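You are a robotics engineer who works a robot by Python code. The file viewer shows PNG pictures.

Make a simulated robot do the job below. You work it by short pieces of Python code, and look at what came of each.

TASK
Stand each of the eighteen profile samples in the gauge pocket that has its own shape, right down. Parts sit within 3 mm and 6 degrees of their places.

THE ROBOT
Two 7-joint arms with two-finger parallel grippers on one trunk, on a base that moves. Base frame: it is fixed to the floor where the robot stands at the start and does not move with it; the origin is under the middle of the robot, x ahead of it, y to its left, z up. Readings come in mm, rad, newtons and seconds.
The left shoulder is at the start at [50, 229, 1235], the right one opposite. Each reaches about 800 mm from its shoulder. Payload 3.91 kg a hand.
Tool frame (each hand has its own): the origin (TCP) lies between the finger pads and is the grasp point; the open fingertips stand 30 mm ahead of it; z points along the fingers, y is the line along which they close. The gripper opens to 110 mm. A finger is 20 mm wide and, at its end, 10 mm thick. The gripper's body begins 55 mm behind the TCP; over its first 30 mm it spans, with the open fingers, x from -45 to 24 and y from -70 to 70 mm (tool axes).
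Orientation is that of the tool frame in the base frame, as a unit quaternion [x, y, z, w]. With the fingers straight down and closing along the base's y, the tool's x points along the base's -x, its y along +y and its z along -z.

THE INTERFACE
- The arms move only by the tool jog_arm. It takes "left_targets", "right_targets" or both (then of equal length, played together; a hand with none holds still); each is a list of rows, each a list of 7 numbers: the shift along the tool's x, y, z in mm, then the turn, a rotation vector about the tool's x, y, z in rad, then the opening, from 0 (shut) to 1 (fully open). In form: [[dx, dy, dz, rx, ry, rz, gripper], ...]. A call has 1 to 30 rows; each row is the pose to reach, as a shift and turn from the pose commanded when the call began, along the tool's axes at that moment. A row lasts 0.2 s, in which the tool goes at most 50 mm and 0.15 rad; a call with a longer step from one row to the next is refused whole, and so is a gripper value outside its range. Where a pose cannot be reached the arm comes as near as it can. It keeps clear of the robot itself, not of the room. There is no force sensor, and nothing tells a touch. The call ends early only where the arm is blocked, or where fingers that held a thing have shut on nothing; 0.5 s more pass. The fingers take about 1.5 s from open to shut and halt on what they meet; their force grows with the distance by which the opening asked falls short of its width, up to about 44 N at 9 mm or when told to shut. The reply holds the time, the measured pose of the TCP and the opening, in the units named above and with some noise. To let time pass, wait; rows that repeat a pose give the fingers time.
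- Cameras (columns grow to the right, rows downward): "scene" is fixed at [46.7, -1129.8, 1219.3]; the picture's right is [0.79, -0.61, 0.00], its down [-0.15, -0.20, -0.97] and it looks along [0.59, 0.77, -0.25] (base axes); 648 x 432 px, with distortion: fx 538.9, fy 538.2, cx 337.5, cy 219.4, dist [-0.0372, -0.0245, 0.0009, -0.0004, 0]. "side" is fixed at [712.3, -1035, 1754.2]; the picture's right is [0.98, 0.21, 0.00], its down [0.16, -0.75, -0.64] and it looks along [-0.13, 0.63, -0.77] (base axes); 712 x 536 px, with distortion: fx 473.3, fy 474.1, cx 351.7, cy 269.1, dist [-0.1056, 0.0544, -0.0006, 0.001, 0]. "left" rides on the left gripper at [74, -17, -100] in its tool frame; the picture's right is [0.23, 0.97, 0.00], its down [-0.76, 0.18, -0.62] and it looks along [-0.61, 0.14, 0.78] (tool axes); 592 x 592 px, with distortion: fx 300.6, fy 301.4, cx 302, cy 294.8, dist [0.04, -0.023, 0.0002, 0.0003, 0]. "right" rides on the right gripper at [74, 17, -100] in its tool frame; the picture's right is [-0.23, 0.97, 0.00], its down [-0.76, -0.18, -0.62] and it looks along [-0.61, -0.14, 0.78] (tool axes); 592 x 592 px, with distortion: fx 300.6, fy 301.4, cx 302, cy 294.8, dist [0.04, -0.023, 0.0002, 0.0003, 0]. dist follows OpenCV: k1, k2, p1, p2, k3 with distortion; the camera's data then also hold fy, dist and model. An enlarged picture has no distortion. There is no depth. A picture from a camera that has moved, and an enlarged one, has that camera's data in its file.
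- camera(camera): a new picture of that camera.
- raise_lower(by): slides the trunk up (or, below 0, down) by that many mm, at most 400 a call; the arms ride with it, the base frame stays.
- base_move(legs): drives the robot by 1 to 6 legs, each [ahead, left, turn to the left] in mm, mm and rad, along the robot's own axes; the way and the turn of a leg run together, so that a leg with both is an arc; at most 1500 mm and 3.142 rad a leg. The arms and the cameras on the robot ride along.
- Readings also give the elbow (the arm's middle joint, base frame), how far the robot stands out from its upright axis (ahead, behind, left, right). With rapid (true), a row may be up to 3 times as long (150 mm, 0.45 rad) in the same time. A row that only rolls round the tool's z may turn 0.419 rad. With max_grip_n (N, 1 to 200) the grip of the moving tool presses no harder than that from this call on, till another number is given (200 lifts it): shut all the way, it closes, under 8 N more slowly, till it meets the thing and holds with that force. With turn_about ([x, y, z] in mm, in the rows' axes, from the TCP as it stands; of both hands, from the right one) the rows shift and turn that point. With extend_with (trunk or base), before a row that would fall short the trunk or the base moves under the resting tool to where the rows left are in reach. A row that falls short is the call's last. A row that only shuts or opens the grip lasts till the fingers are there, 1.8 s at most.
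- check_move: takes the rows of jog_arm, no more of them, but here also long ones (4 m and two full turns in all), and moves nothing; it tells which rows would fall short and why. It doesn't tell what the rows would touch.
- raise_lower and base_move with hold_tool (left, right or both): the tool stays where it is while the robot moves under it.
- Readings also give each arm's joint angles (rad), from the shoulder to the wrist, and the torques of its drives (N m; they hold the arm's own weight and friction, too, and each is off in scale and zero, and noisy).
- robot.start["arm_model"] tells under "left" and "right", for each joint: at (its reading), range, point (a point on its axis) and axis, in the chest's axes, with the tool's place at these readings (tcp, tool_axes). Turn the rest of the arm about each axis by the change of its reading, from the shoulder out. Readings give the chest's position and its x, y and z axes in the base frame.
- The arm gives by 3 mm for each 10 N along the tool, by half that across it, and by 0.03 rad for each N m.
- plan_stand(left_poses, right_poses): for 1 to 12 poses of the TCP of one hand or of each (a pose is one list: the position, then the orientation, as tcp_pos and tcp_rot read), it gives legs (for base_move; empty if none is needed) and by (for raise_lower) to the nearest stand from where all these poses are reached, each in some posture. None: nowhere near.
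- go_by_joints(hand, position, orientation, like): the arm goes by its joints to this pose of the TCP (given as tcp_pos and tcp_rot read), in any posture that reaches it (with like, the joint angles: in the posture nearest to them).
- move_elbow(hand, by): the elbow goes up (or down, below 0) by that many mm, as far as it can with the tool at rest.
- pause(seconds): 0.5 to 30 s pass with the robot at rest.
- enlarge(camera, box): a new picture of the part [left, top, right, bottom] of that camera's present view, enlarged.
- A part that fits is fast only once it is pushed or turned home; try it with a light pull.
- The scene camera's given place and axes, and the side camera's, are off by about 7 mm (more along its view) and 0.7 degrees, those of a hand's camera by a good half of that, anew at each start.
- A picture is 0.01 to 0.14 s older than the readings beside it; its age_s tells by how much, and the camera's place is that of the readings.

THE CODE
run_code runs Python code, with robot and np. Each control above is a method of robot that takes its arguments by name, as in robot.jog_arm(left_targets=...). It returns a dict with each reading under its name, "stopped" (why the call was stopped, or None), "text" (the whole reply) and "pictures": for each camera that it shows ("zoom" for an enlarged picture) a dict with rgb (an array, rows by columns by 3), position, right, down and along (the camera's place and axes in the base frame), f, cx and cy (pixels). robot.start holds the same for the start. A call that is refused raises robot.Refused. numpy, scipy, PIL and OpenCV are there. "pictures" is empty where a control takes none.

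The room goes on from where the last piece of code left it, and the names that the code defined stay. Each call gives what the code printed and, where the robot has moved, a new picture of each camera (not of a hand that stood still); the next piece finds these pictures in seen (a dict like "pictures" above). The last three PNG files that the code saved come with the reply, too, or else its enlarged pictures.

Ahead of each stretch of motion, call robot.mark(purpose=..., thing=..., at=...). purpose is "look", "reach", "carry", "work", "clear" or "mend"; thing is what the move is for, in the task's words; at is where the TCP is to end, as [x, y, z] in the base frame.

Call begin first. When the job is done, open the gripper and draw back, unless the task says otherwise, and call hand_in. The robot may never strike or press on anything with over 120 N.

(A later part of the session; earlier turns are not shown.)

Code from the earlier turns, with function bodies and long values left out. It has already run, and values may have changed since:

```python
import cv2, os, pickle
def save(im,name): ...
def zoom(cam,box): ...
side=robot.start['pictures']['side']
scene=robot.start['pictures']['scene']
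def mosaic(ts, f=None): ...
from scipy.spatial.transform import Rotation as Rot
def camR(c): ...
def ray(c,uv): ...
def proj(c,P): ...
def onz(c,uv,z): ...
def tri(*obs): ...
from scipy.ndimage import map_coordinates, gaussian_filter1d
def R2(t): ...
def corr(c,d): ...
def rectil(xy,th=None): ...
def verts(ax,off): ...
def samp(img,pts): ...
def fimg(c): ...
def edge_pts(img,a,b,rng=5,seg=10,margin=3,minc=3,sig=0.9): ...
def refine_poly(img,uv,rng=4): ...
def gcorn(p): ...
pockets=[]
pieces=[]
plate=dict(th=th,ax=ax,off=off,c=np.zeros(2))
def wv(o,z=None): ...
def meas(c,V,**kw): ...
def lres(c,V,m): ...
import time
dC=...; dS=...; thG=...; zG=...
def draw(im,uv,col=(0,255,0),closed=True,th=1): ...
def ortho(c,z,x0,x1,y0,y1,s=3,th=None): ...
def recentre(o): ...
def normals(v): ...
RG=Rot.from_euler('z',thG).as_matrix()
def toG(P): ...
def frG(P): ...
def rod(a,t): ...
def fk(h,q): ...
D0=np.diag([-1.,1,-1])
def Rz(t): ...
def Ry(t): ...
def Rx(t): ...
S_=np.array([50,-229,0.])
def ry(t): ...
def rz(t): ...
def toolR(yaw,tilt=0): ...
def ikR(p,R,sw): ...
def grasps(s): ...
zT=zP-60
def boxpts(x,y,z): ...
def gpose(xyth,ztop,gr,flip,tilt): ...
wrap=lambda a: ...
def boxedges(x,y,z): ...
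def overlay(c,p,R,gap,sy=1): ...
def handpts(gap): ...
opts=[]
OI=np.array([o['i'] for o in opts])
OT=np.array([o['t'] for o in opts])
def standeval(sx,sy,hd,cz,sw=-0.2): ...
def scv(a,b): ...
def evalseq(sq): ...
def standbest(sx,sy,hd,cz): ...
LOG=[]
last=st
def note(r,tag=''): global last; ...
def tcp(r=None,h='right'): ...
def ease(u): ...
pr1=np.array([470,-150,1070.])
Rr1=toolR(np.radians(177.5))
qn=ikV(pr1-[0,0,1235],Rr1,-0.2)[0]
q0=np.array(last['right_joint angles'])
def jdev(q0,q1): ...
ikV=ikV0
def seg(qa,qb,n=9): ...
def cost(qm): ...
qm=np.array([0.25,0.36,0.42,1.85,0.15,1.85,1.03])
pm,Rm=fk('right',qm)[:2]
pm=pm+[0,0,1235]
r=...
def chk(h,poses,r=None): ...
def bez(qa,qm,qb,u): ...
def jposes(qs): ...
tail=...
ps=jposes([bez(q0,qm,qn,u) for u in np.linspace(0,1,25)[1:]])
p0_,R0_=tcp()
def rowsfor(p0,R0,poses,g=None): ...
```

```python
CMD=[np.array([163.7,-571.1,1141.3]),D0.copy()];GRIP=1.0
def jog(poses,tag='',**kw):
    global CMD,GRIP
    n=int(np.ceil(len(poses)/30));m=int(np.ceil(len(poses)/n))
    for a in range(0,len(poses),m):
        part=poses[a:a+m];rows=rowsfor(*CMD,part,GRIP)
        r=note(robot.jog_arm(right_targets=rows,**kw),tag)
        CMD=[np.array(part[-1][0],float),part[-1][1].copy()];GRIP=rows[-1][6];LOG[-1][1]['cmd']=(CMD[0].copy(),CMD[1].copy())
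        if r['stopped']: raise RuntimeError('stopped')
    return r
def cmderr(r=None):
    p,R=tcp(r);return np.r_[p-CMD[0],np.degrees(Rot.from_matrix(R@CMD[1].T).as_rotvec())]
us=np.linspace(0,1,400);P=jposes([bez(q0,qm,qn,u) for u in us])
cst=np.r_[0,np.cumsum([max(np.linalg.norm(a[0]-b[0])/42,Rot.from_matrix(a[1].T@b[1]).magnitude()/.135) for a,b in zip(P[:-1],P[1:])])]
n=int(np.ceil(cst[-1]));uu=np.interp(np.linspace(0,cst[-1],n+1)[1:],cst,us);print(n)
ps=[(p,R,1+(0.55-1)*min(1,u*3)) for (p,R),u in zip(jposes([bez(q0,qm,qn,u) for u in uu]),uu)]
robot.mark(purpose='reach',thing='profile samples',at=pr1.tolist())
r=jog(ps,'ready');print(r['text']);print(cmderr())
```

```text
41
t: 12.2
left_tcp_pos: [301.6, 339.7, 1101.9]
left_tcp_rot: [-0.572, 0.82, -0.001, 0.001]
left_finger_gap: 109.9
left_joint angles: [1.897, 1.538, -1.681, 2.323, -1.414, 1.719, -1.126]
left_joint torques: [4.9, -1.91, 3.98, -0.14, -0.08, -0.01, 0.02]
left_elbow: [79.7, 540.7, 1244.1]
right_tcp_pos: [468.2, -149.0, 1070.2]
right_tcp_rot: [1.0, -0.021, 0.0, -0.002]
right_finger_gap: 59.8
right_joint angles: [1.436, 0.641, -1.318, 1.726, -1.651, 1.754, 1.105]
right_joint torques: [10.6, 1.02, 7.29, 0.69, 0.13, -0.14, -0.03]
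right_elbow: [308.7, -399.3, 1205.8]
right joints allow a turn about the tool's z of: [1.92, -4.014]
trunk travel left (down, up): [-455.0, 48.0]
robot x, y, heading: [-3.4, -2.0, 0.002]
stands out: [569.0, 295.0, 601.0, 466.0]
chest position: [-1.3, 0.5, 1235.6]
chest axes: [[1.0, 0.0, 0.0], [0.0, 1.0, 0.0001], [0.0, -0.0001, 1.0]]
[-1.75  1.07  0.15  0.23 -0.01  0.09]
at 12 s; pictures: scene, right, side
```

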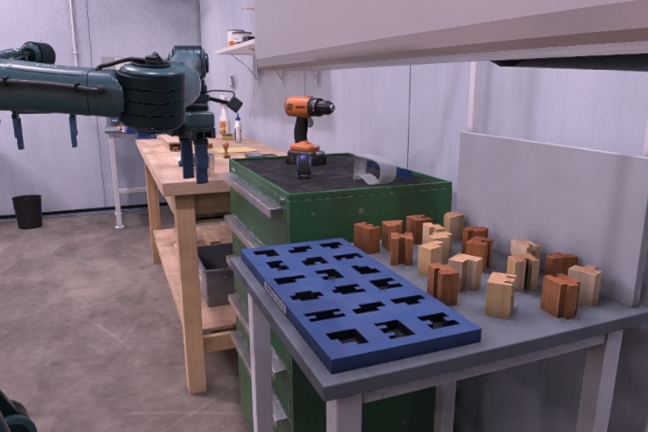

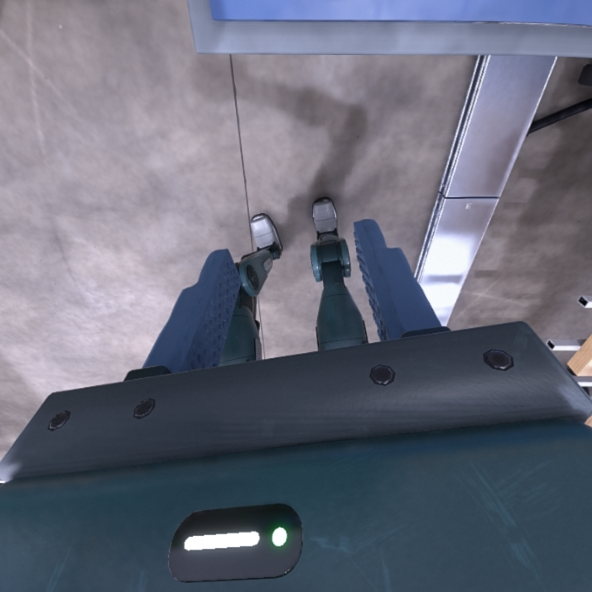

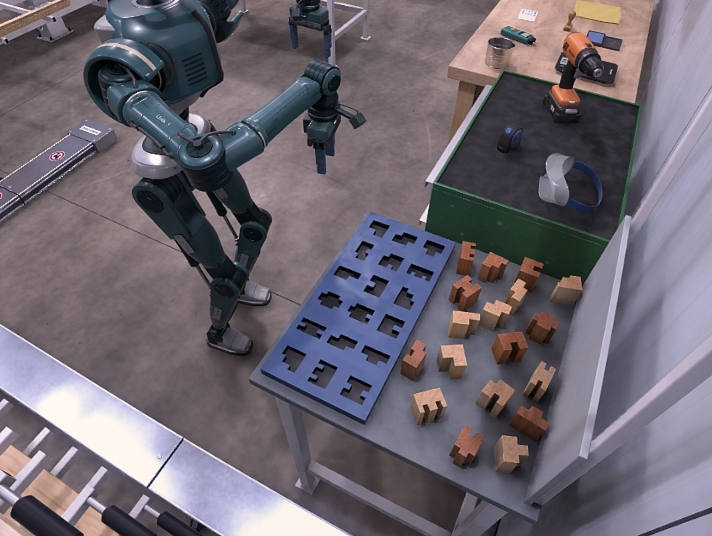

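```python
cal0=dict(r=last,side=zoom('side',[265,100,383,189]),scene=zoom('scene',[140,115,248,187]))
STN=(435,-220,0);STF=(540,-260,15)
EV={s:standbest(*s,1235) for s in (STN,STF)}
def rank(i,a,b,n=3):
    sc=np.minimum(np.minimum(EV[a][0][:,:2].min(1),EV[b][0][:,2:].min(1)),1)-0.005*abs(OT)-0.06*np.maximum(abs(EV[b][2][:,3]-EV[a][2][:,0])-1.5,0)-9*(OI!=i)
    return [(int(j),round(float(sc[j]),2)) for j in np.argsort(-sc)[:n]]
def od(j): o=opts[j];return 'ax%d t%d %.0f>%.0f'%(o['a'],o['t'],np.degrees(o['y1']),np.degrees(o['y2']))
for i in range(18):
    print(i,'P%d'%pieces[i]['pk'],' | '.join('%s #%d %.2f %s'%(nm,*rank(i,a,b)[0],od(rank(i,a,b)[0][0])) for nm,a,b in (('NN',STN,STN),('FF',STF,STF),('FN',STF,STN),('NF',STN,STF))))
print(EV[STN][1],EV[STF][1])
```

```text
0 P5 NN #38 0.97 ax1 t0 13>-90 | FF #38 0.97 ax1 t0 13>-90 | FN #38 1.00 ax1 t0 13>-90 | NF #38 0.95 ax1 t0 13>-90
1 P15 NN #68 0.85 ax1 t0 -9>-90 | FF #86 0.07 ax1 t15 171>90 | FN #83 0.85 ax1 t0 171>90 | NF #86 0.07 ax1 t15 171>90
2 P11 NN #98 0.74 ax1 t25 -1>0 | FF #92 0.63 ax1 t-5 -1>0 | FN #93 1.00 ax1 t0 -1>0 | NF #106 -0.39 ax1 t-10 179>-180
3 P8 NN #110 -1.00 ax1 t30 15>-90 | FF #109 0.66 ax1 t25 15>-90 | FN #109 0.68 ax1 t25 15>-90 | NF #110 -1.03 ax1 t30 15>-90
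4 P17 NN #164 0.99 ax0 t0 -116>-180 | FF #164 0.69 ax0 t0 -116>-180 | FN #164 0.99 ax0 t0 -116>-180 | NF #164 0.69 ax0 t0 -116>-180
5 P13 NN #200 0.60 ax0 t30 78>-180 | FF #218 0.46 ax0 t-30 -102>0 | FN #208 0.97 ax0 t-5 -102>-180 | NF #218 0.48 ax0 t-30 -102>0
6 P1 NN #263 1.00 ax1 t0 178>-180 | FF #263 1.00 ax1 t0 178>-180 | FN #263 1.00 ax1 t0 178>-180 | NF #236 1.00 ax1 t0 -2>0
7 P6 NN #308 0.73 ax1 t20 -161>-180 | FF #281 0.11 ax1 t-40 19>0 | FN #309 0.76 ax1 t25 -161>-180 | NF #310 -0.35 ax1 t30 -161>-180
8 P9 NN #328 0.61 ax1 t-35 175>0 | FF #327 -0.08 ax1 t-40 175>0 | FN #321 0.79 ax1 t25 -5>-180 | NF #327 -0.05 ax1 t-40 175>0
9 P7 NN #354 0.68 ax0 t30 -56>-180 | FF #354 0.77 ax0 t30 -56>-180 | FN #348 0.93 ax0 t0 -56>-180 | NF #354 0.66 ax0 t30 -56>-180
10 P0 NN #408 0.97 ax1 t0 -150>-180 | FF #408 0.97 ax1 t0 -150>-180 | FN #408 0.99 ax1 t0 -150>-180 | NF #408 0.95 ax1 t0 -150>-180
11 P3 NN #435 0.87 ax1 t-15 172>0 | FF #433 0.25 ax1 t-25 172>0 | FN #435 0.86 ax1 t-15 172>0 | NF #431 0.65 ax1 t-35 172>0
12 P12 NN #451 0.53 ax1 t-40 172>-90 | FF #451 0.08 ax1 t-40 172>-90 | FN #451 0.71 ax1 t-40 172>-90 | NF #451 0.11 ax1 t-40 172>-90
13 P4 NN #464 -0.39 ax0 t5 74>90 | FF #481 0.90 ax0 t15 -106>-90 | FN #478 1.00 ax0 t0 -106>-90 | NF #477 -0.41 ax0 t-5 -106>-90
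14 P16 NN #508 0.93 ax0 t0 -48>-180 | FF #510 0.25 ax0 t10 -48>-180 | FN #508 0.90 ax0 t0 -48>-180 | NF #510 0.24 ax0 t10 -48>-180
15 P14 NN #518 -0.03 ax1 t-40 170>0 | FF #517 0.22 ax1 t30 -10>-180 | FN #515 0.69 ax1 t20 -10>-180 | NF #518 0.17 ax1 t-40 170>0
16 P10 NN #547 -0.62 ax0 t20 -95>-180 | FF #549 0.49 ax0 t30 -95>-180 | FN #544 0.94 ax0 t5 -95>-180 | NF #547 -0.64 ax0 t20 -95>-180
17 P2 NN #555 -0.68 ax1 t-40 -159>90 | FF #550 0.29 ax1 t10 21>-90 | FN #550 0.27 ax1 t10 21>-90 | NF #555 -0.54 ax1 t-40 -159>90
[ 385.    9. 1235.] [ 432.43  -51.74 1235.  ]
at 12 s; pictures: 076_zoom.png, 077_zoom.png
```

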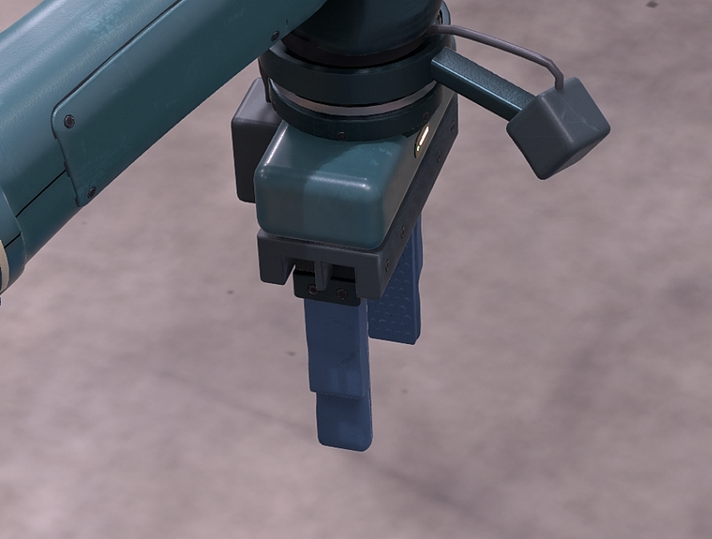

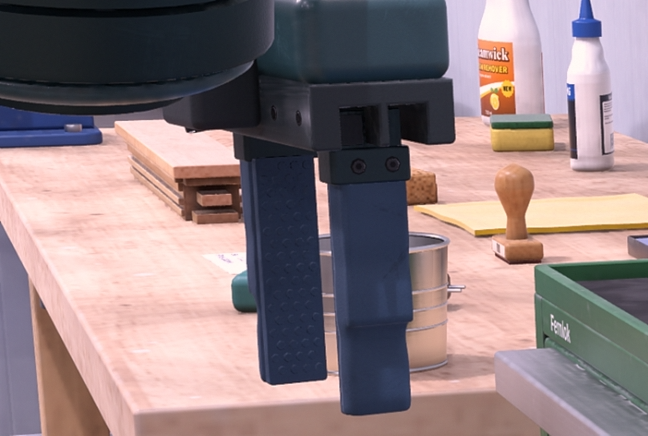

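```python
def yawtilt(R):
    yaw=np.arctan2(-R[0,1],R[1,1]);z=rz(-yaw)@R[:,2];return yaw,np.arctan2(z[0],-z[2])
def base_of(s,cz=1235): Rb=rz(np.radians(s[2]));return np.array([s[0],s[1],cz])-Rb@S_,Rb
def unwrapyaw(p,R):
    # yaw (robot axes) on the branch that joint 7 can take
    q,E,d=ikV(p-[0,0,1235],R,-.25);W=p-[0,0,1235]-190*R[:,2];f=W-E;phi=np.arctan2(f[1],f[0]);y=yawtilt(R)[0]
    return y+2*np.pi*np.round((phi+np.pi-q[6]-y)/2/np.pi)
def chkopt(j,s,cur=(np.zeros(3),np.eye(3))):
    o=opts[j];b,Rb=base_of(s);P=(o['P']-b)@Rb+[0,0,1235];R=Rb.T@o['R'];t=np.radians(o['t'])
    p0,R0=tcp();p0=(p0-cur[0])@cur[1];R0=cur[1].T@R0
    y0=unwrapyaw(p0,R0);t0=yawtilt(R0)[1];y1=unwrapyaw(P[0],R[0]);y2=unwrapyaw(P[3],R[3])
    ps=[(p0+(P[1]-p0)*u,toolR(y0+(y1-y0)*u,t0+(t-t0)*u)) for u in np.linspace(0,1,9)[1:]]+[(P[0],R[0]),(P[1],R[0])]
    ps+=[(P[1]+(P[2]-P[1])*u,toolR(y1+(y2-y1)*u,t)) for u in np.linspace(0,1,11)[1:]]+[(P[3],R[3])]
    return chk('right',[(cur[1]@p+cur[0],cur[1]@R) for p,R in ps])[:150],np.degrees([y1,y2]).round()
for j in (263,408,435,38,308,164,68,508,98,200,354,328,451):
    print(opts[j]['i'],od(j),*chkopt(j,STN))
```

```text
6 ax1 t0 178>-180 every row is in reach [178. 180.]
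10 ax1 t0 -150>-180 every row is in reach [210. 180.]
11 ax1 t-15 172>0 every row is in reach [172. 360.]
0 ax1 t0 13>-90 every row is in reach [373. 270.]
7 ax1 t20 -161>-180 every row is in reach [199. 180.]
4 ax0 t0 -116>-180 every row is in reach [244. 180.]
1 ax1 t0 -9>-90 every row is in reach [351. 270.]
14 ax0 t0 -48>-180 every row is in reach [312. 180.]
2 ax1 t25 -1>0 every row is in reach [359. 360.]
5 ax0 t30 78>-180 every row is in reach [ 78. 180.]
9 ax0 t30 -56>-180 every row is in reach [304. 180.]
8 ax1 t-35 175>0 every row is in reach [175. 360.]
12 ax1 t-40 172>-90 every row is in reach [172. 270.]
at 12 s; pictures: scene, side
```

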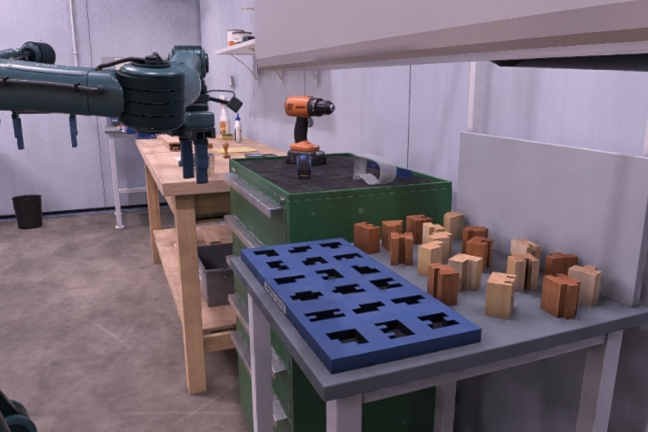

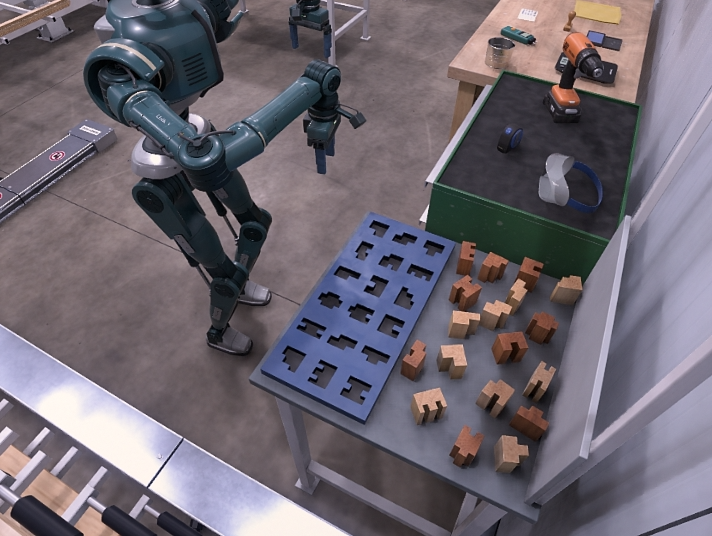

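```python
p,R=tcp()
for a,b,yy in (((343,447),(378,413),40),((392,341),(299,383),-30)):
    P,e=tri((corr(cal0['side'],dS),a),(corr(cal0['scene'],dC),b));print(P,e,'robot-vision',p+R@[0,yy,30]-P)
b,Rb=base_of(STN);Dw=frG(b)[:2]+[5,0];th=thG
A=np.array([[np.sin(th),-(1-np.cos(th))],[1-np.cos(th),np.sin(th)]])/th;leg=np.linalg.solve(A,Dw);print(Dw,leg)
robot.mark(purpose='reach',thing='profile samples',at=(rz(th)@p+np.r_[Dw,0]).tolist())
before=last
r=note(robot.base_move(legs=[[float(leg[0]),float(leg[1]),float(th)]]),'base');print(r['text'])
```

```text
[ 461.49 -181.48 1037.69] [np.float64(0.3395740929149397), np.float64(0.3395740929152532)] robot-vision [ 5.03 -7.36  2.35]
[ 464.49 -111.05 1037.66] [np.float64(0.07228998235858207), np.float64(0.07228998235850434)] robot-vision [ 4.97 -7.86  2.66]
[379.16 -91.16] [388.94 -40.9 ]
STOPPED stopped in leg 1: the robot was blocked (the scanner: something stands in the base's way); the commanded pose is now the measured one t: 18.7
left_tcp_pos: [651.3, 211.9, 1101.0]
left_tcp_rot: [-0.487, 0.874, -0.002, 0.0]
left_finger_gap: 109.9
left_joint angles: [1.897, 1.538, -1.679, 2.323, -1.414, 1.719, -1.126]
left_joint torques: [5.27, -2.27, 3.62, -0.52, -0.05, 0.06, 0.03]
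left_elbow: [472.7, 452.2, 1244.5]
right_tcp_pos: [717.8, -302.1, 1069.6]
right_tcp_rot: [0.993, -0.121, 0.0, -0.002]
right_finger_gap: 59.8
right_joint angles: [1.435, 0.641, -1.316, 1.728, -1.651, 1.754, 1.105]
right_joint torques: [10.95, 1.14, 7.17, 0.09, 0.2, -0.09, -0.06]
right_elbow: [509.4, -515.1, 1204.1]
trunk travel left (down, up): [-456.0, 47.0]
robot x, y, heading: [287.9, -59.5, -0.202]
stands out: [569.0, 295.0, 601.0, 466.0]
chest position: [288.7, -61.4, 1235.1]
chest axes: [[0.9795, -0.2015, 0.0], [0.2015, 0.9795, 0.0], [0.0, 0.0, 1.0]]
stopped in leg 1: the robot was blocked (the scanner: something stands in the base's way); the commanded pose is now the measured one
t: 18.7
left_tcp_pos: [651.3, 211.9, 1101.0]
left_tcp_rot: [-0.487, 0.874, -0.002, 0.0]
left_finger_gap: 109.9
left_joint angles: [1.897, 1.538, -1.679, 2.323, -1.414, 1.719, -1.126]
left_joint torques: [5.27, -2.27, 3.62, -0.52, -0.05, 0.06, 0.03]
left_elbow: [472.7, 452.2, 1244.5]
right_tcp_pos: [717.8, -302.1, 1069.6]
right_tcp_rot: [0.993, -0.121, 0.0, -0.002]
right_finger_gap: 59.8
right_joint angles: [1.435, 0.641, -1.316, 1.728, -1.651, 1.754, 1.105]
right_joint torques: [10.95, 1.14, 7.17, 0.09, 0.2, -0.09, -0.06]
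right_elbow: [509.4, -515.1, 1204.1]
trunk travel left (down, up): [-456.0, 47.0]
robot x, y, heading: [287.9, -59.5, -0.202]
stands out: [569.0, 295.0, 601.0, 466.0]
chest position: [288.7, -61.4, 1235.1]
chest axes: [[0.9795, -0.2015, 0.0], [0.2015, 0.9795, 0.0], [0.0, 0.0, 1.0]]
stopped in leg 1: the robot was blocked (the scanner: something stands in the base's way); the commanded pose is now the measured one
at 19 s; pictures: scene, right, left, side
```

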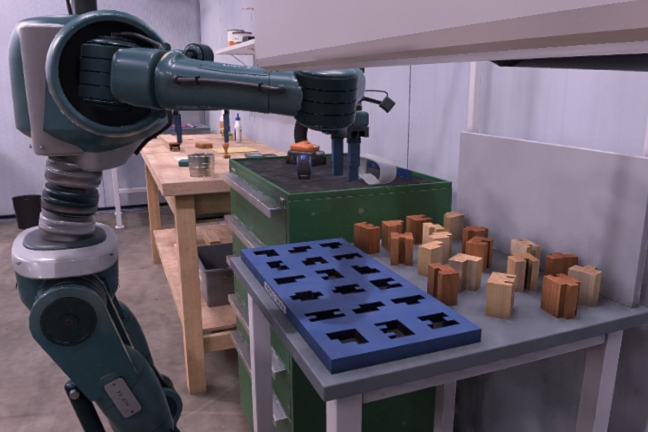

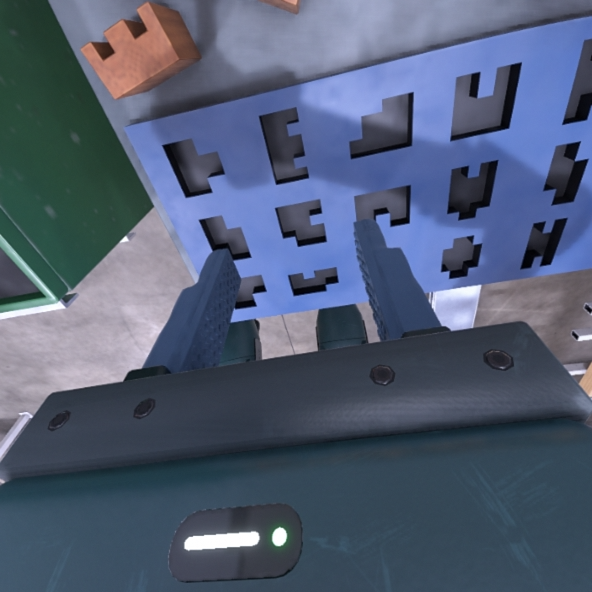

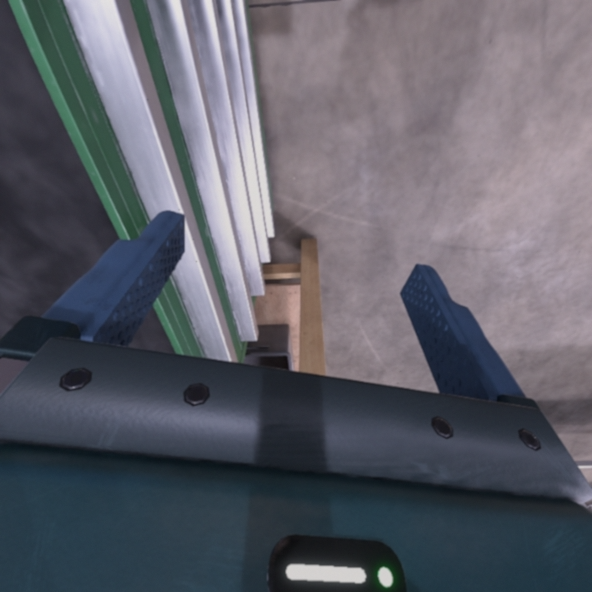

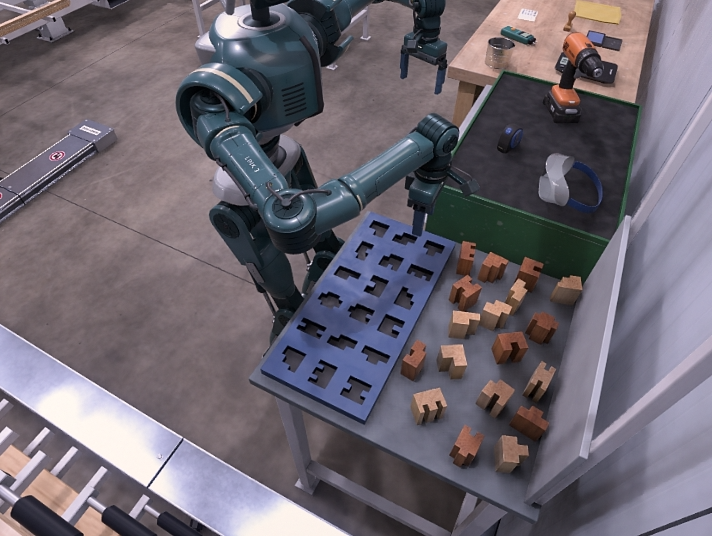

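```python
def camG(c,d=None):
    o=corr(c,d) if d is not None else dict(c)
    for k in ('position','right','down','along'): o[k]=toG(o[k])
    return o
sideG,sceneG=camG(side,dS),camG(scene,dC)
def zfix(name,P,k=6):
    c,d,W,H=(sideG,dS,712,536) if name=='side' else (sceneG,dC,648,432)
    u=proj(c,np.asarray(P,float));w,h=W/k,H/k;x=np.clip(u[0]-w/2,0,W-w);y=np.clip(u[1]-h/2,0,H-h)
    return camG(zoom(name,[x,y,x+w,y+h]),d)
XR=RG.T.copy();Xt=-toG([5,-7.6,2.5])     # G = XR @ robot + Xt
def tcpG(r=None): p,R=tcp(r);return XR@p+Xt,XR@R
def handmosaic():
    return mosaic([zoom('right',[x,y,x+208,y+208]) for y in (0,185) for x in (0,192,384)],f=850.)
p,R=tcpG();print(p)
t0=time.time()
cal1=dict(r=last,side=zfix('side',p+[0,0,20]),scene=zfix('scene',p+[0,0,20]),hand=handmosaic());print(time.time()-t0)
def hcat(*ims):
    H=max(i.shape[0] for i in ims);return np.hstack([np.pad(i,((0,H-i.shape[0]),(0,0),(0,0))) for i in ims])
def vcat(*ims):
    W=max(i.shape[1] for i in ims);return np.vstack([np.pad(i,((0,0),(0,W-i.shape[1]),(0,0))) for i in ims])
save(hcat(overlay(cal1['side'],p,R,59.8),overlay(cal1['scene'],p,R,59.8)),'a.png')
h=cal1['hand'];print(h['f'],h['cx'],h['cy'],h['rgb'].shape)
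pw,Rw=tcp();print('mount',Rw.T@(h['position']-pw),np.round(Rw.T@camR(h),4).tolist())
save(overlay(h,pw,Rw,59.8) if 0 else h['rgb'],'b.png')
```

```text
[ 764.79  -99.56 1067.1 ]
7.809945821762085
850.0 867.0 845.0 (1121, 1692, 3)
mount [  74.27   17.69 -100.01] [[-0.2267, -0.7616, -0.6071], [0.974, -0.1768, -0.1419], [0.0007, -0.6234, 0.7819]]
at 19 s; pictures: a.png, b.png
```

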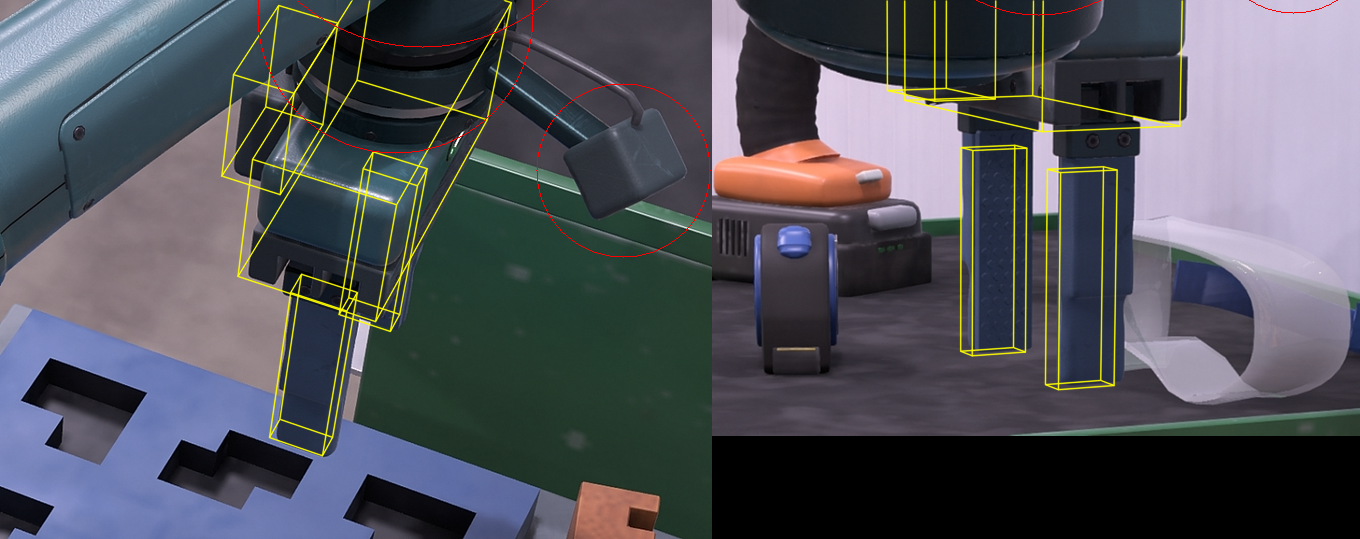

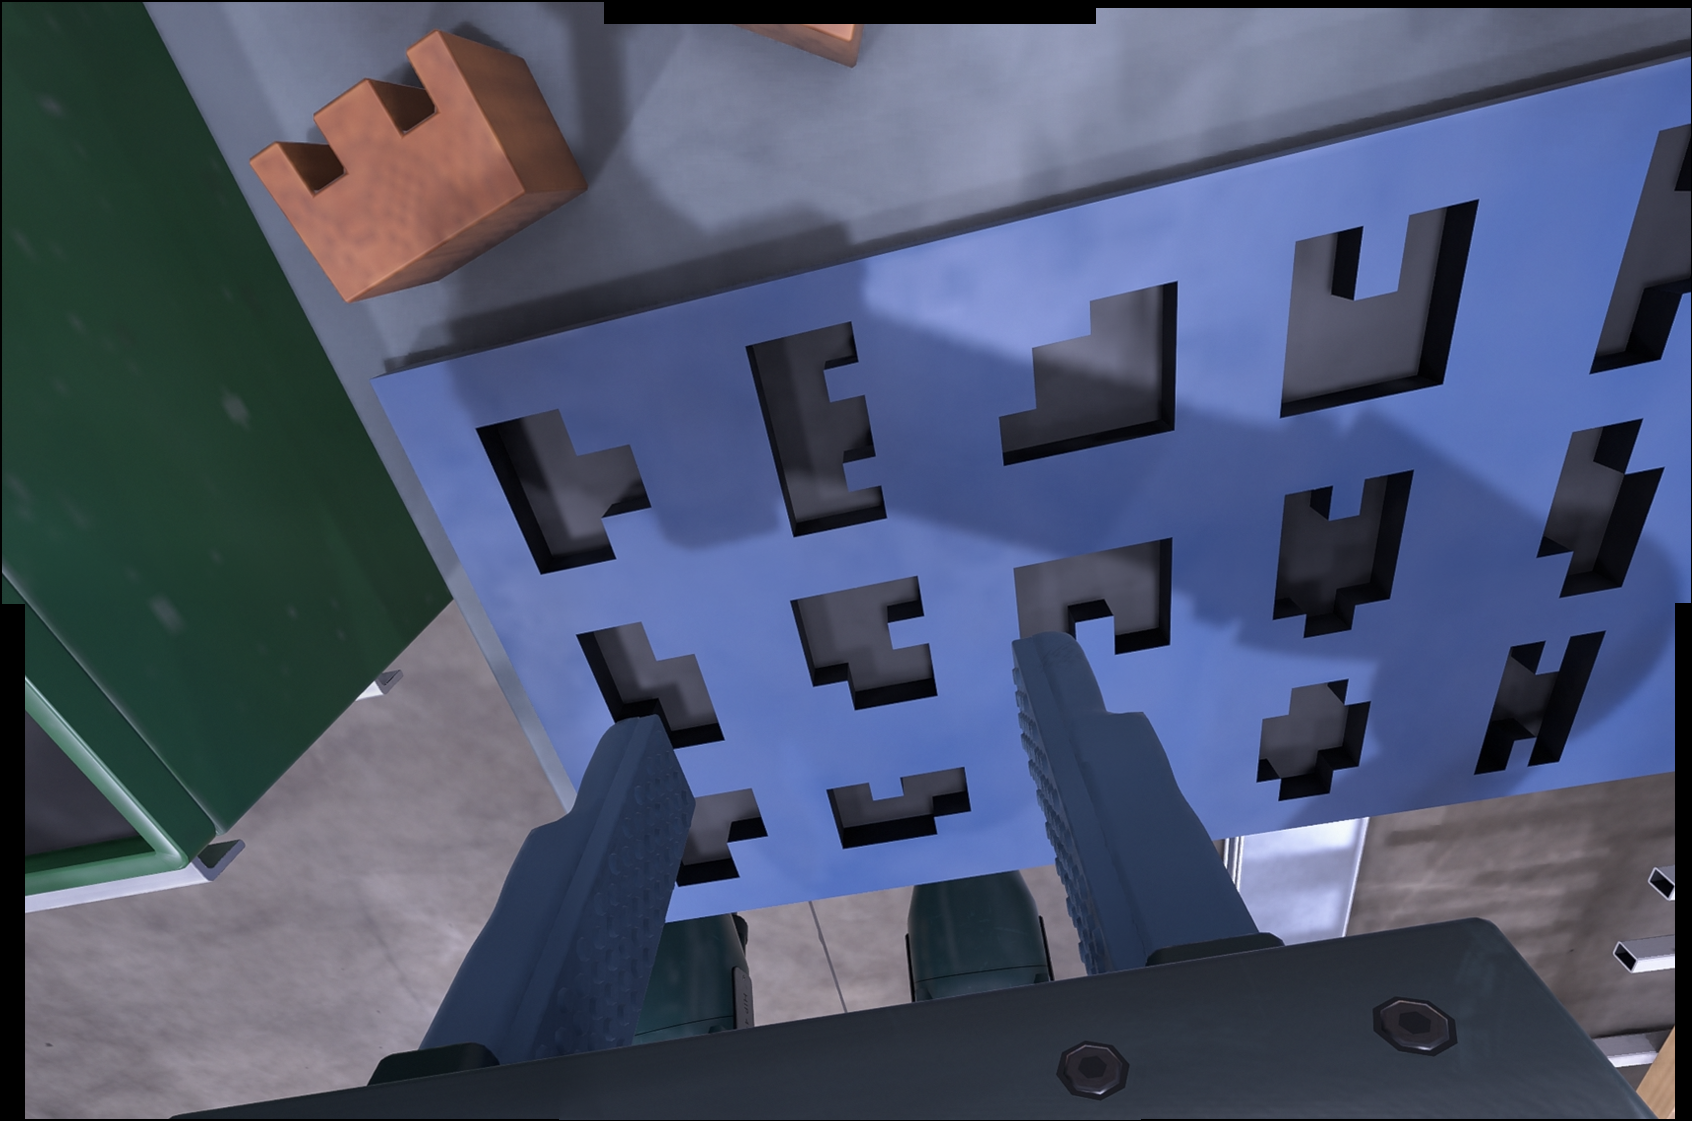

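```python
BEV=0.2
def to_boxes(v):
    xs=np.unique(np.round(v[:,0],3));ys=np.unique(np.round(v[:,1],3));out=[]
    for a,b in zip(xs[:-1],xs[1:]):
        run=None
        for c,d in zip(ys[:-1],ys[1:]):
            ins=cv2.pointPolygonTest(v.astype(np.float32),(float((a+b)/2),float((c+d)/2)),False)>0
            if ins: run=[c,d] if run is None else [run[0],d]
            if run is not None and (not ins or d==ys[-1]): out.append([[a,run[0],0],[b,run[1],60]]);run=None
    return np.array(out)
def segs(a,b,step,mg):
    L=np.linalg.norm(b-a);k=max(1,int((L-2*mg)/step));t=(b-a)/L
    return [(a+t*(mg+(L-2*mg)*(j+.5)/k),t) for j in range(k)]
def build_piece(s,bev):
    v=s['v'];n=normals(v);E=[];Z=np.array([0,0,1.])
    for i in range(len(v)):
        a,b=np.r_[v[i],0],np.r_[v[(i+1)%len(v)],0];ni=np.r_[n[i],0];nj=np.r_[n[i-1],0]
        for P,t in segs(a+60*Z,b+60*Z,2.,1.5): E.append((P,t,ni,Z,0))
        for P,t in segs(a,b,2.,1.5): E.append((P,t,ni,-Z,1))
        if (b-a)@nj<0:
            for P,t in segs(a,a+60*Z,2.5,2): E.append((P,t,ni,nj,2))
    P,t,n1,n2,kind=map(np.array,zip(*E));s['E']=dict(P=P-bev*(n1+n2),P0=P,t=t,n1=n1,n2=n2,kind=kind);s['boxes']=to_boxes(v)
for s in pieces:
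    build_piece(s,BEV);s['T']=(rz(s['G'][2]),np.r_[s['G'][:2],zT]);s['state']='table'
E=[]
for k,o in enumerate(pockets+[plate]):
    v=np.c_[o['v']+o['G'],np.full(len(o['v']),zG)];n=normals(o['v'])
    for i in range(len(v)):
        for P,t in segs(v[i],v[(i+1)%len(v)],2.5 if k<18 else 5,1.2): E.append((P,t,k,np.r_[n[i],0]*(1 if k<18 else -1)))
GE=dict(zip(('P','t','k','n'),map(np.array,zip(*E))))
def hits(P,C,T,boxes,inf=0.):
    R,t=T;p=(P-t)@R;d=(C-t)@R-p;d=np.where(abs(d)<1e-9,1e-9,d)
    a=(boxes[None,:,0]-inf-p[:,None])/d[:,None];b=(boxes[None,:,1]+inf-p[:,None])/d[:,None]
    lo=np.minimum(a,b).max(-1);hi=np.maximum(a,b).min(-1)
    return ((lo<hi)&(hi>0)&(lo<1)).any(1)
def gripboxes(gap,hand):
    g=gap/2;B=[[[-25,-58,-108],[25,58,-54]],[[-46,-21,-108],[-24,21,-60]]]
    for sg in (1,-1):
        for x,t,z0,z1 in ((11,11,0,31),(12,19,-45,6),(15,20,-56,-40)):
            y=sorted([sg*(g-.5),sg*(g+t)]);B.append([[-x,y[0],z0],[x,y[1],z1]])
    if not hand: B+=[[[-42,-42,-150],[42,42,-100]],[[-52,-52,-245],[52,52,-140]],[[30,-5,-140],[108,42,-88]]]
    return np.array(B,float)
def visible(P,c,ctx,skip=None):
    C=c['position'];ok=((P-C)@c['along'])>20
    uv=proj(c,P);H,W=c['rgb'].shape[:2];ok&=(uv[:,0]>8)&(uv[:,0]<W-8)&(uv[:,1]>8)&(uv[:,1]<H-8)
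    ix=np.where(ok)[0];Q=P[ix];o=np.ones(len(ix),bool)
    if len(ix)==0: return ok
    for i,s in enumerate(pieces):
        if i!=skip: o&=~hits(Q,C,s['T'],s['boxes'],0.5 if s['state']!='held' else 0.6)
    o&=~hits(Q,C,ctx['tool'],gripboxes(ctx['gap'],c.get('hand')),1.0 if c.get('hand') else 2.0)
    if not c.get('hand'):
        for a,b,rad in ctx['arm']:
            for u in np.linspace(0,1,9):
                m=a+(b-a)*u;d=C-Q;d/=np.linalg.norm(d,axis=1)[:,None];o&=np.linalg.norm(np.cross(m-Q,d),axis=1)>rad
    if skip is not None:
        lo=np.r_[plate['G']-plate['size']/2,zT];hi=np.r_[plate['G']+plate['size']/2,zG+.5];o&=~hits(Q,C,(np.eye(3),np.zeros(3)),np.array([[lo,hi]]))
    ok[ix]=o;return ok
def piece_vis(i,c,ctx):
    s=pieces[i];R,t=s['T'];E=s['E'];P=E['P0']@R.T+t;ok=visible(P,c,ctx,i)
    d=c['position']-P;d/=np.linalg.norm(d,axis=1)[:,None];d=d@R;c1=(d*E['n1']).sum(1);c2=(d*E['n2']).sum(1)
    ok&=(np.maximum(c1,c2)>0.1)
    ok&=~hits((E['P0']+0.05*(E['n1']+E['n2']))@R.T+t,c['position'],s['T'],s['boxes'])
    return ok,c1,c2
def search(c,P,t,rng,sig=1.0,half=1.0,minc=1.5,bluen=None):
    img=fimg(c);a=proj(c,P-t*half);b=proj(c,P+t*half);m=(a+b)/2;d=(b-a)/2;n=np.c_[-d[:,1],d[:,0]];n/=np.linalg.norm(n,axis=1)[:,None]
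    st_=0.25*max(1,sig);s=np.arange(-np.ceil((rng+3*sig)/st_),np.ceil((rng+3*sig)/st_)+1)*st_
    pts=m[:,None,None]+np.linspace(-1,1,7)[None,:,None,None]*d[:,None,None]+s[None,None,:,None]*n[:,None,None]
    pr=samp(img,pts).mean(1);bad=(pr.max(-1)<0.5).any(1)
    gv=gaussian_filter1d(pr,sig/st_,axis=1,order=1,mode='nearest')/st_*sig;g=np.linalg.norm(gv,axis=2)
    if bluen is not None:
        sg=np.sign(((proj(c,P+bluen)-m)*n).sum(1));g=np.maximum((gv[...,2]-0.6*gv[...,0])*sg[:,None],0)
    pk=np.zeros(g.shape,bool);pk[:,1:-1]=(g[:,1:-1]>=g[:,:-2])&(g[:,1:-1]>g[:,2:])
    gw=g*np.exp(-.5*(s/rng)**2)*(abs(s)<=rng)*pk;i=np.clip(gw.argmax(1),1,len(s)-2);r=np.arange(len(P))
    off=s[i]+st_*.5*(g[r,i-1]-g[r,i+1])/(g[r,i-1]-2*g[r,i]+g[r,i+1]-1e-9)
    return m+n*off[:,None],n,(gw[r,i]>0)&(g[r,i]>minc)&~bad,g[r,i]
def gn(f,n,prior,sc,it=5):
    x=np.zeros(n);eps=np.array(([1e-3]*3+[1e-5]*3)*(n//6))
    for _ in range(it):
        r=f(x);J=np.array([(f(x+np.eye(n)[k]*eps[k])-r)/eps[k] for k in range(n)]).T;w=1/(1+(r/sc)**2)**2/sc**2
        rp=prior(x);Jp=np.array([(prior(x+np.eye(n)[k]*eps[k])-rp)/eps[k] for k in range(n)]).T
        H=J.T@(J*w[:,None])+Jp.T@Jp;x=x-np.linalg.solve(H,J.T@(w*r)+Jp.T@rp)
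    return x,f(x),np.linalg.inv(H)
def locate_cam(c,ctx,sched=((24,4),(10,2),(4,1.2),(2.5,1)),use=('table',),sp=4.,sr=.012):
    fimg(c);c0=c
    for rng,sig in sched:
        ok=visible(GE['P'],c,ctx);Ps=[];Us=[];Ns=[];Ws=[]
        if ok.sum():
            u,n,g,_=search(c,GE['P'][ok],GE['t'][ok],rng,sig,bluen=GE['n'][ok],minc=3);Ps.append(GE['P'][ok][g]);Us.append(u[g]);Ns.append(n[g]);Ws.append(np.ones(g.sum()))
        for i,s in enumerate(pieces):
            if s['state'] in use:
                ok=piece_vis(i,c,ctx)[0]&(s['E']['kind']!=1)
                if ok.sum()==0: continue
                R,t=s['T'];P=s['E']['P'][ok]@R.T+t;u,n,g,_=search(c,P,s['E']['t'][ok]@R.T,rng+1,max(sig,1.5));Ps.append(P[g]);Us.append(u[g]);Ns.append(n[g]);Ws.append(np.full(g.sum(),.4 if rng<5 else .8))
        P,U,N,W=map(np.concatenate,(Ps,Us,Ns,Ws))
        d0=np.r_[c['position']-c0['position'],Rot.from_matrix(camR(c)@camR(c0).T).as_rotvec()]
        x,r,C=gn(lambda x:((proj(corr(c,x),P)-U)*N).sum(1)*W,6,lambda x:(x+d0)/np.repeat([sp,sr],3),max(1.,rng/2))
        c=corr(c,x)
    c['fit']=dict(n=len(r),med=np.median(abs(r)),inl=np.mean(abs(r)<1),U=U,r=r,sd=np.sqrt(np.diag(C)))
    return c
def context(r=None):
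    r=r or last;p,R=tcpG(r);E=XR@np.array(r['right_elbow'])+Xt;S=XR@(np.array(r['chest position'])+np.array(r['chest axes']).T@S_)+Xt
    return dict(tool=(R,p),gap=r['right_finger_gap'],arm=[(p-190*R[:,2],E,48),(E,S,68)])
def setpose(c,R,p):
    o=dict(c);o['position']=np.array(p);o['right'],o['down'],o['along']=R.T;o['hand']=True;return o
h=cal1['hand'];pw,Rw=tcp()
Y0R=Rw.T@camR(h);Y0t=np.array([74,17.3,-100.]);YR,Yt=Y0R.copy(),Y0t.copy()
ctx=context();R,p=ctx['tool']
t0=time.time();c=locate_cam(setpose(h,R@YR,p+R@Yt),ctx);print(time.time()-t0,{k:v for k,v in c['fit'].items() if k not in 'Ur'})
print('cam in tool',R.T@(c['position']-p),np.degrees(Rot.from_matrix(R.T@camR(c)@YR.T).as_rotvec()))
cal1['cam']=c
def show(c,ctx,extra=()):
    im=c['rgb'].copy()
    def dots(uv,col):
        for u in uv: cv2.circle(im,(int(round(u[0]*16)),int(round(u[1]*16))),14,col,-1,cv2.LINE_AA,4)
    dots(proj(c,GE['P'][visible(GE['P'],c,ctx)]),(255,255,0))
    for i,s in enumerate(pieces):
        ok=piece_vis(i,c,ctx)[0];R,t=s['T'];dots(proj(c,s['E']['P'][ok]@R.T+t),(0,255,0))
    R,p=ctx['tool'];g=ctx['gap']
    for a,b in boxedges([-10,10],[g/2,g/2+10],[-40,30])+boxedges([-10,10],[-g/2,-g/2-10],[-40,30]): draw(im,proj(c,np.array([a,b])@R.T+p),(255,80,80),False)
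    return im
save(show(c,ctx),'a.png')
def crop(im,u,w,k): 
    x,y=int(u[0]),int(u[1]);return cv2.resize(cv2.getRectSubPix(im,(2*w+1,2*w+1),(x,y)),None,fx=k,fy=k,interpolation=cv2.INTER_CUBIC)
def gam(im,g=.55): return (255*(im/255.)**g).astype(np.uint8)
save(gam(hcat(crop(cal1['side']['rgb'],(310,430),50,5),crop(cal1['scene']['rgb'],(1090-712,360),50,5),crop(cal1['scene']['rgb'],(1000-712,330),50,5))),'b.png')
```

```text
0.24642515182495117 {'n': 1211, 'med': np.float64(0.12956455997969907), 'inl': np.float64(0.9892650701899257), 'sd': array([0.14, 0.12, 0.08, 0.  , 0.  , 0.  ])}
cam in tool [  77.27   21.64 -103.02] [-0.21  0.24 -0.58]
at 19 s; pictures: a.png, b.png
```

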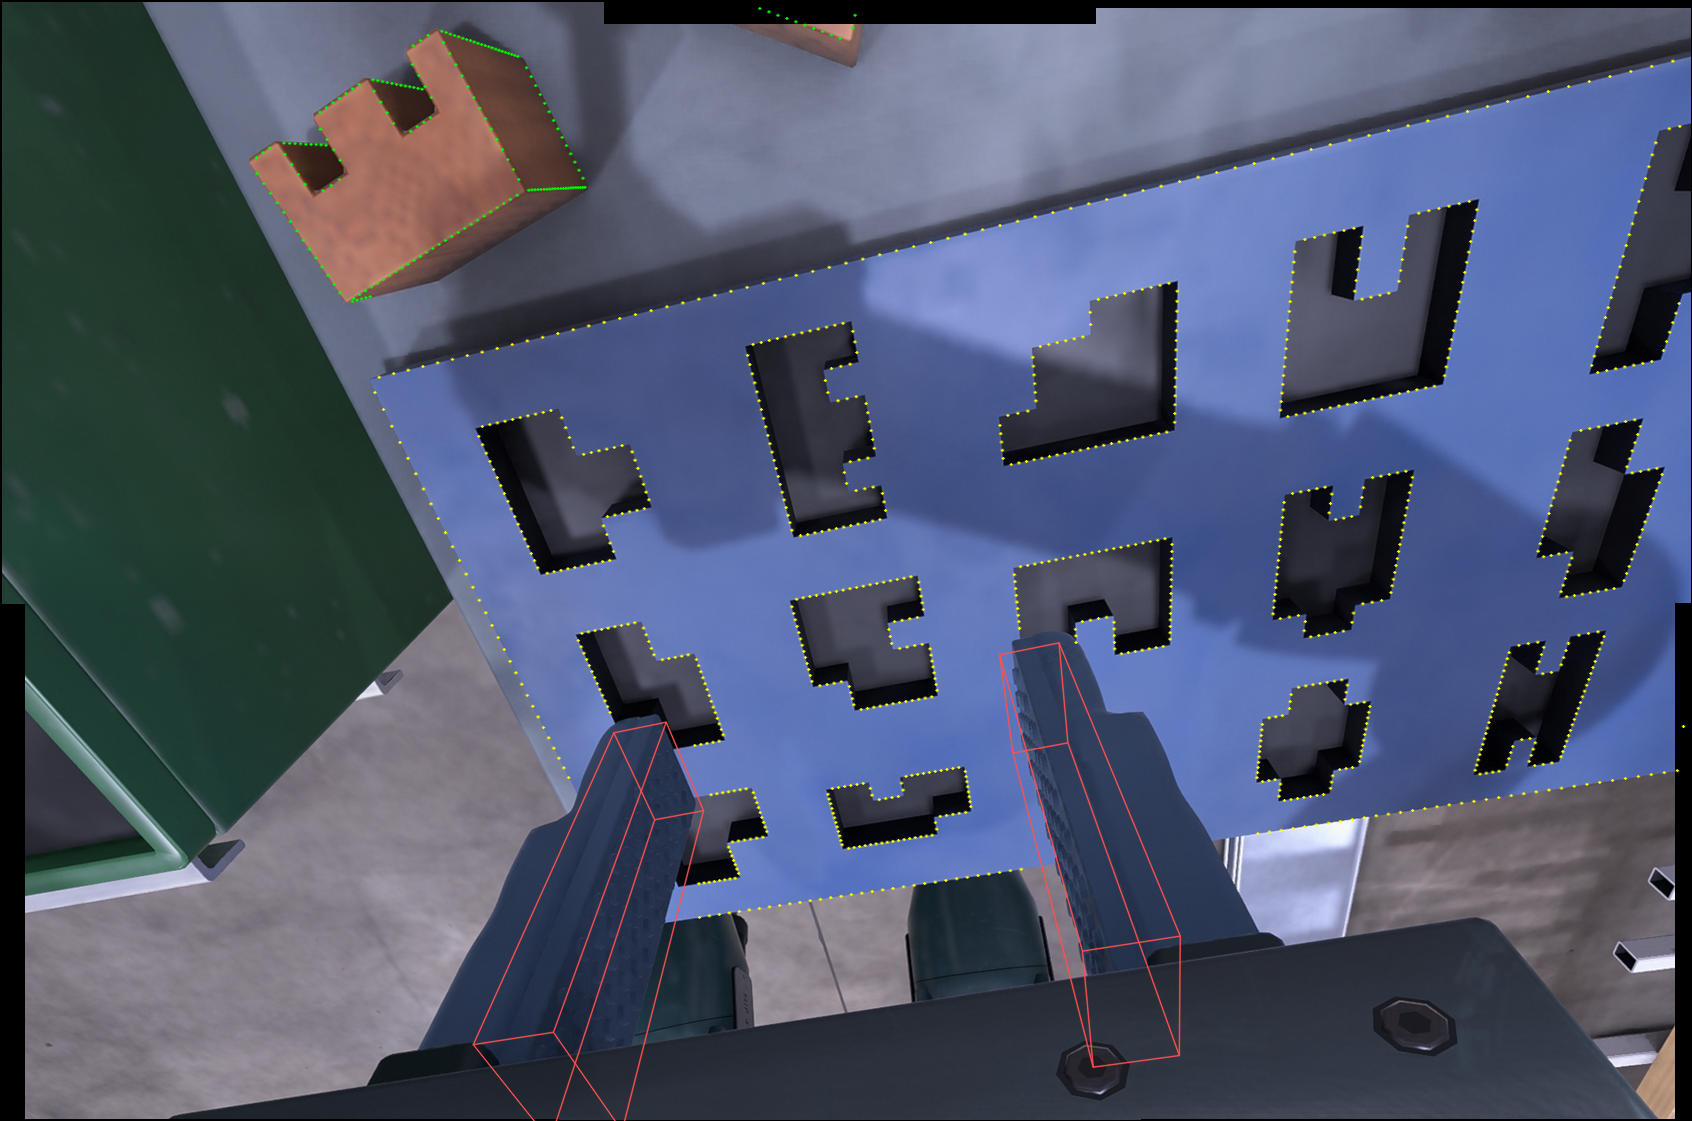

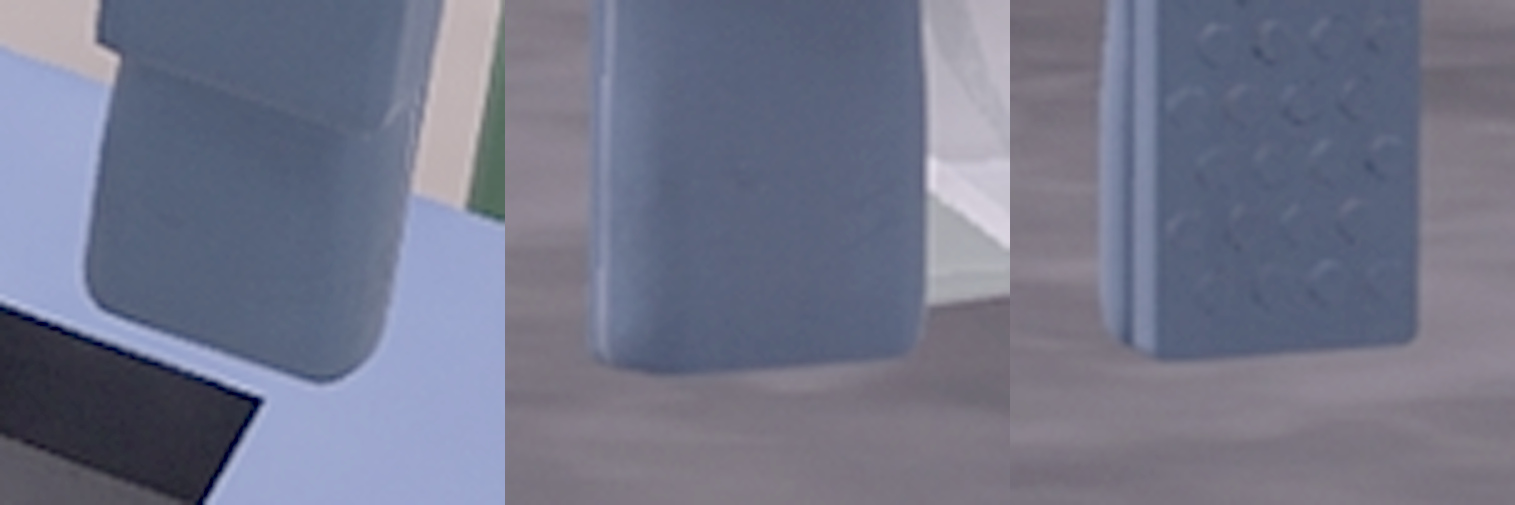

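```python
def sub(c,z):
    o={k:c[k] for k in ('position','right','down','along')};o.update(rgb=z['rgb'],f=z['f'],cx=z['cx'],cy=z['cy'],hand=True);return o
ch=cal1['cam']
zA=sub(ch,zoom('right',[172,225,271,324]));zB=sub(ch,zoom('right',[330,195,429,294]));zC=sub(ch,zoom('right',[35,350,165,480]));zD=sub(ch,zoom('right',[365,290,520,445]))
save(gam(vcat(hcat(zA['rgb'],zB['rgb'],crop(cal1['scene']['rgb'],(396,138),40,7)),hcat(zC['rgb'],zD['rgb'],crop(cal1['side']['rgb'],(320,280),70,4)))),'a.png')
```

```text
at 19 s; pictures: a.png
```

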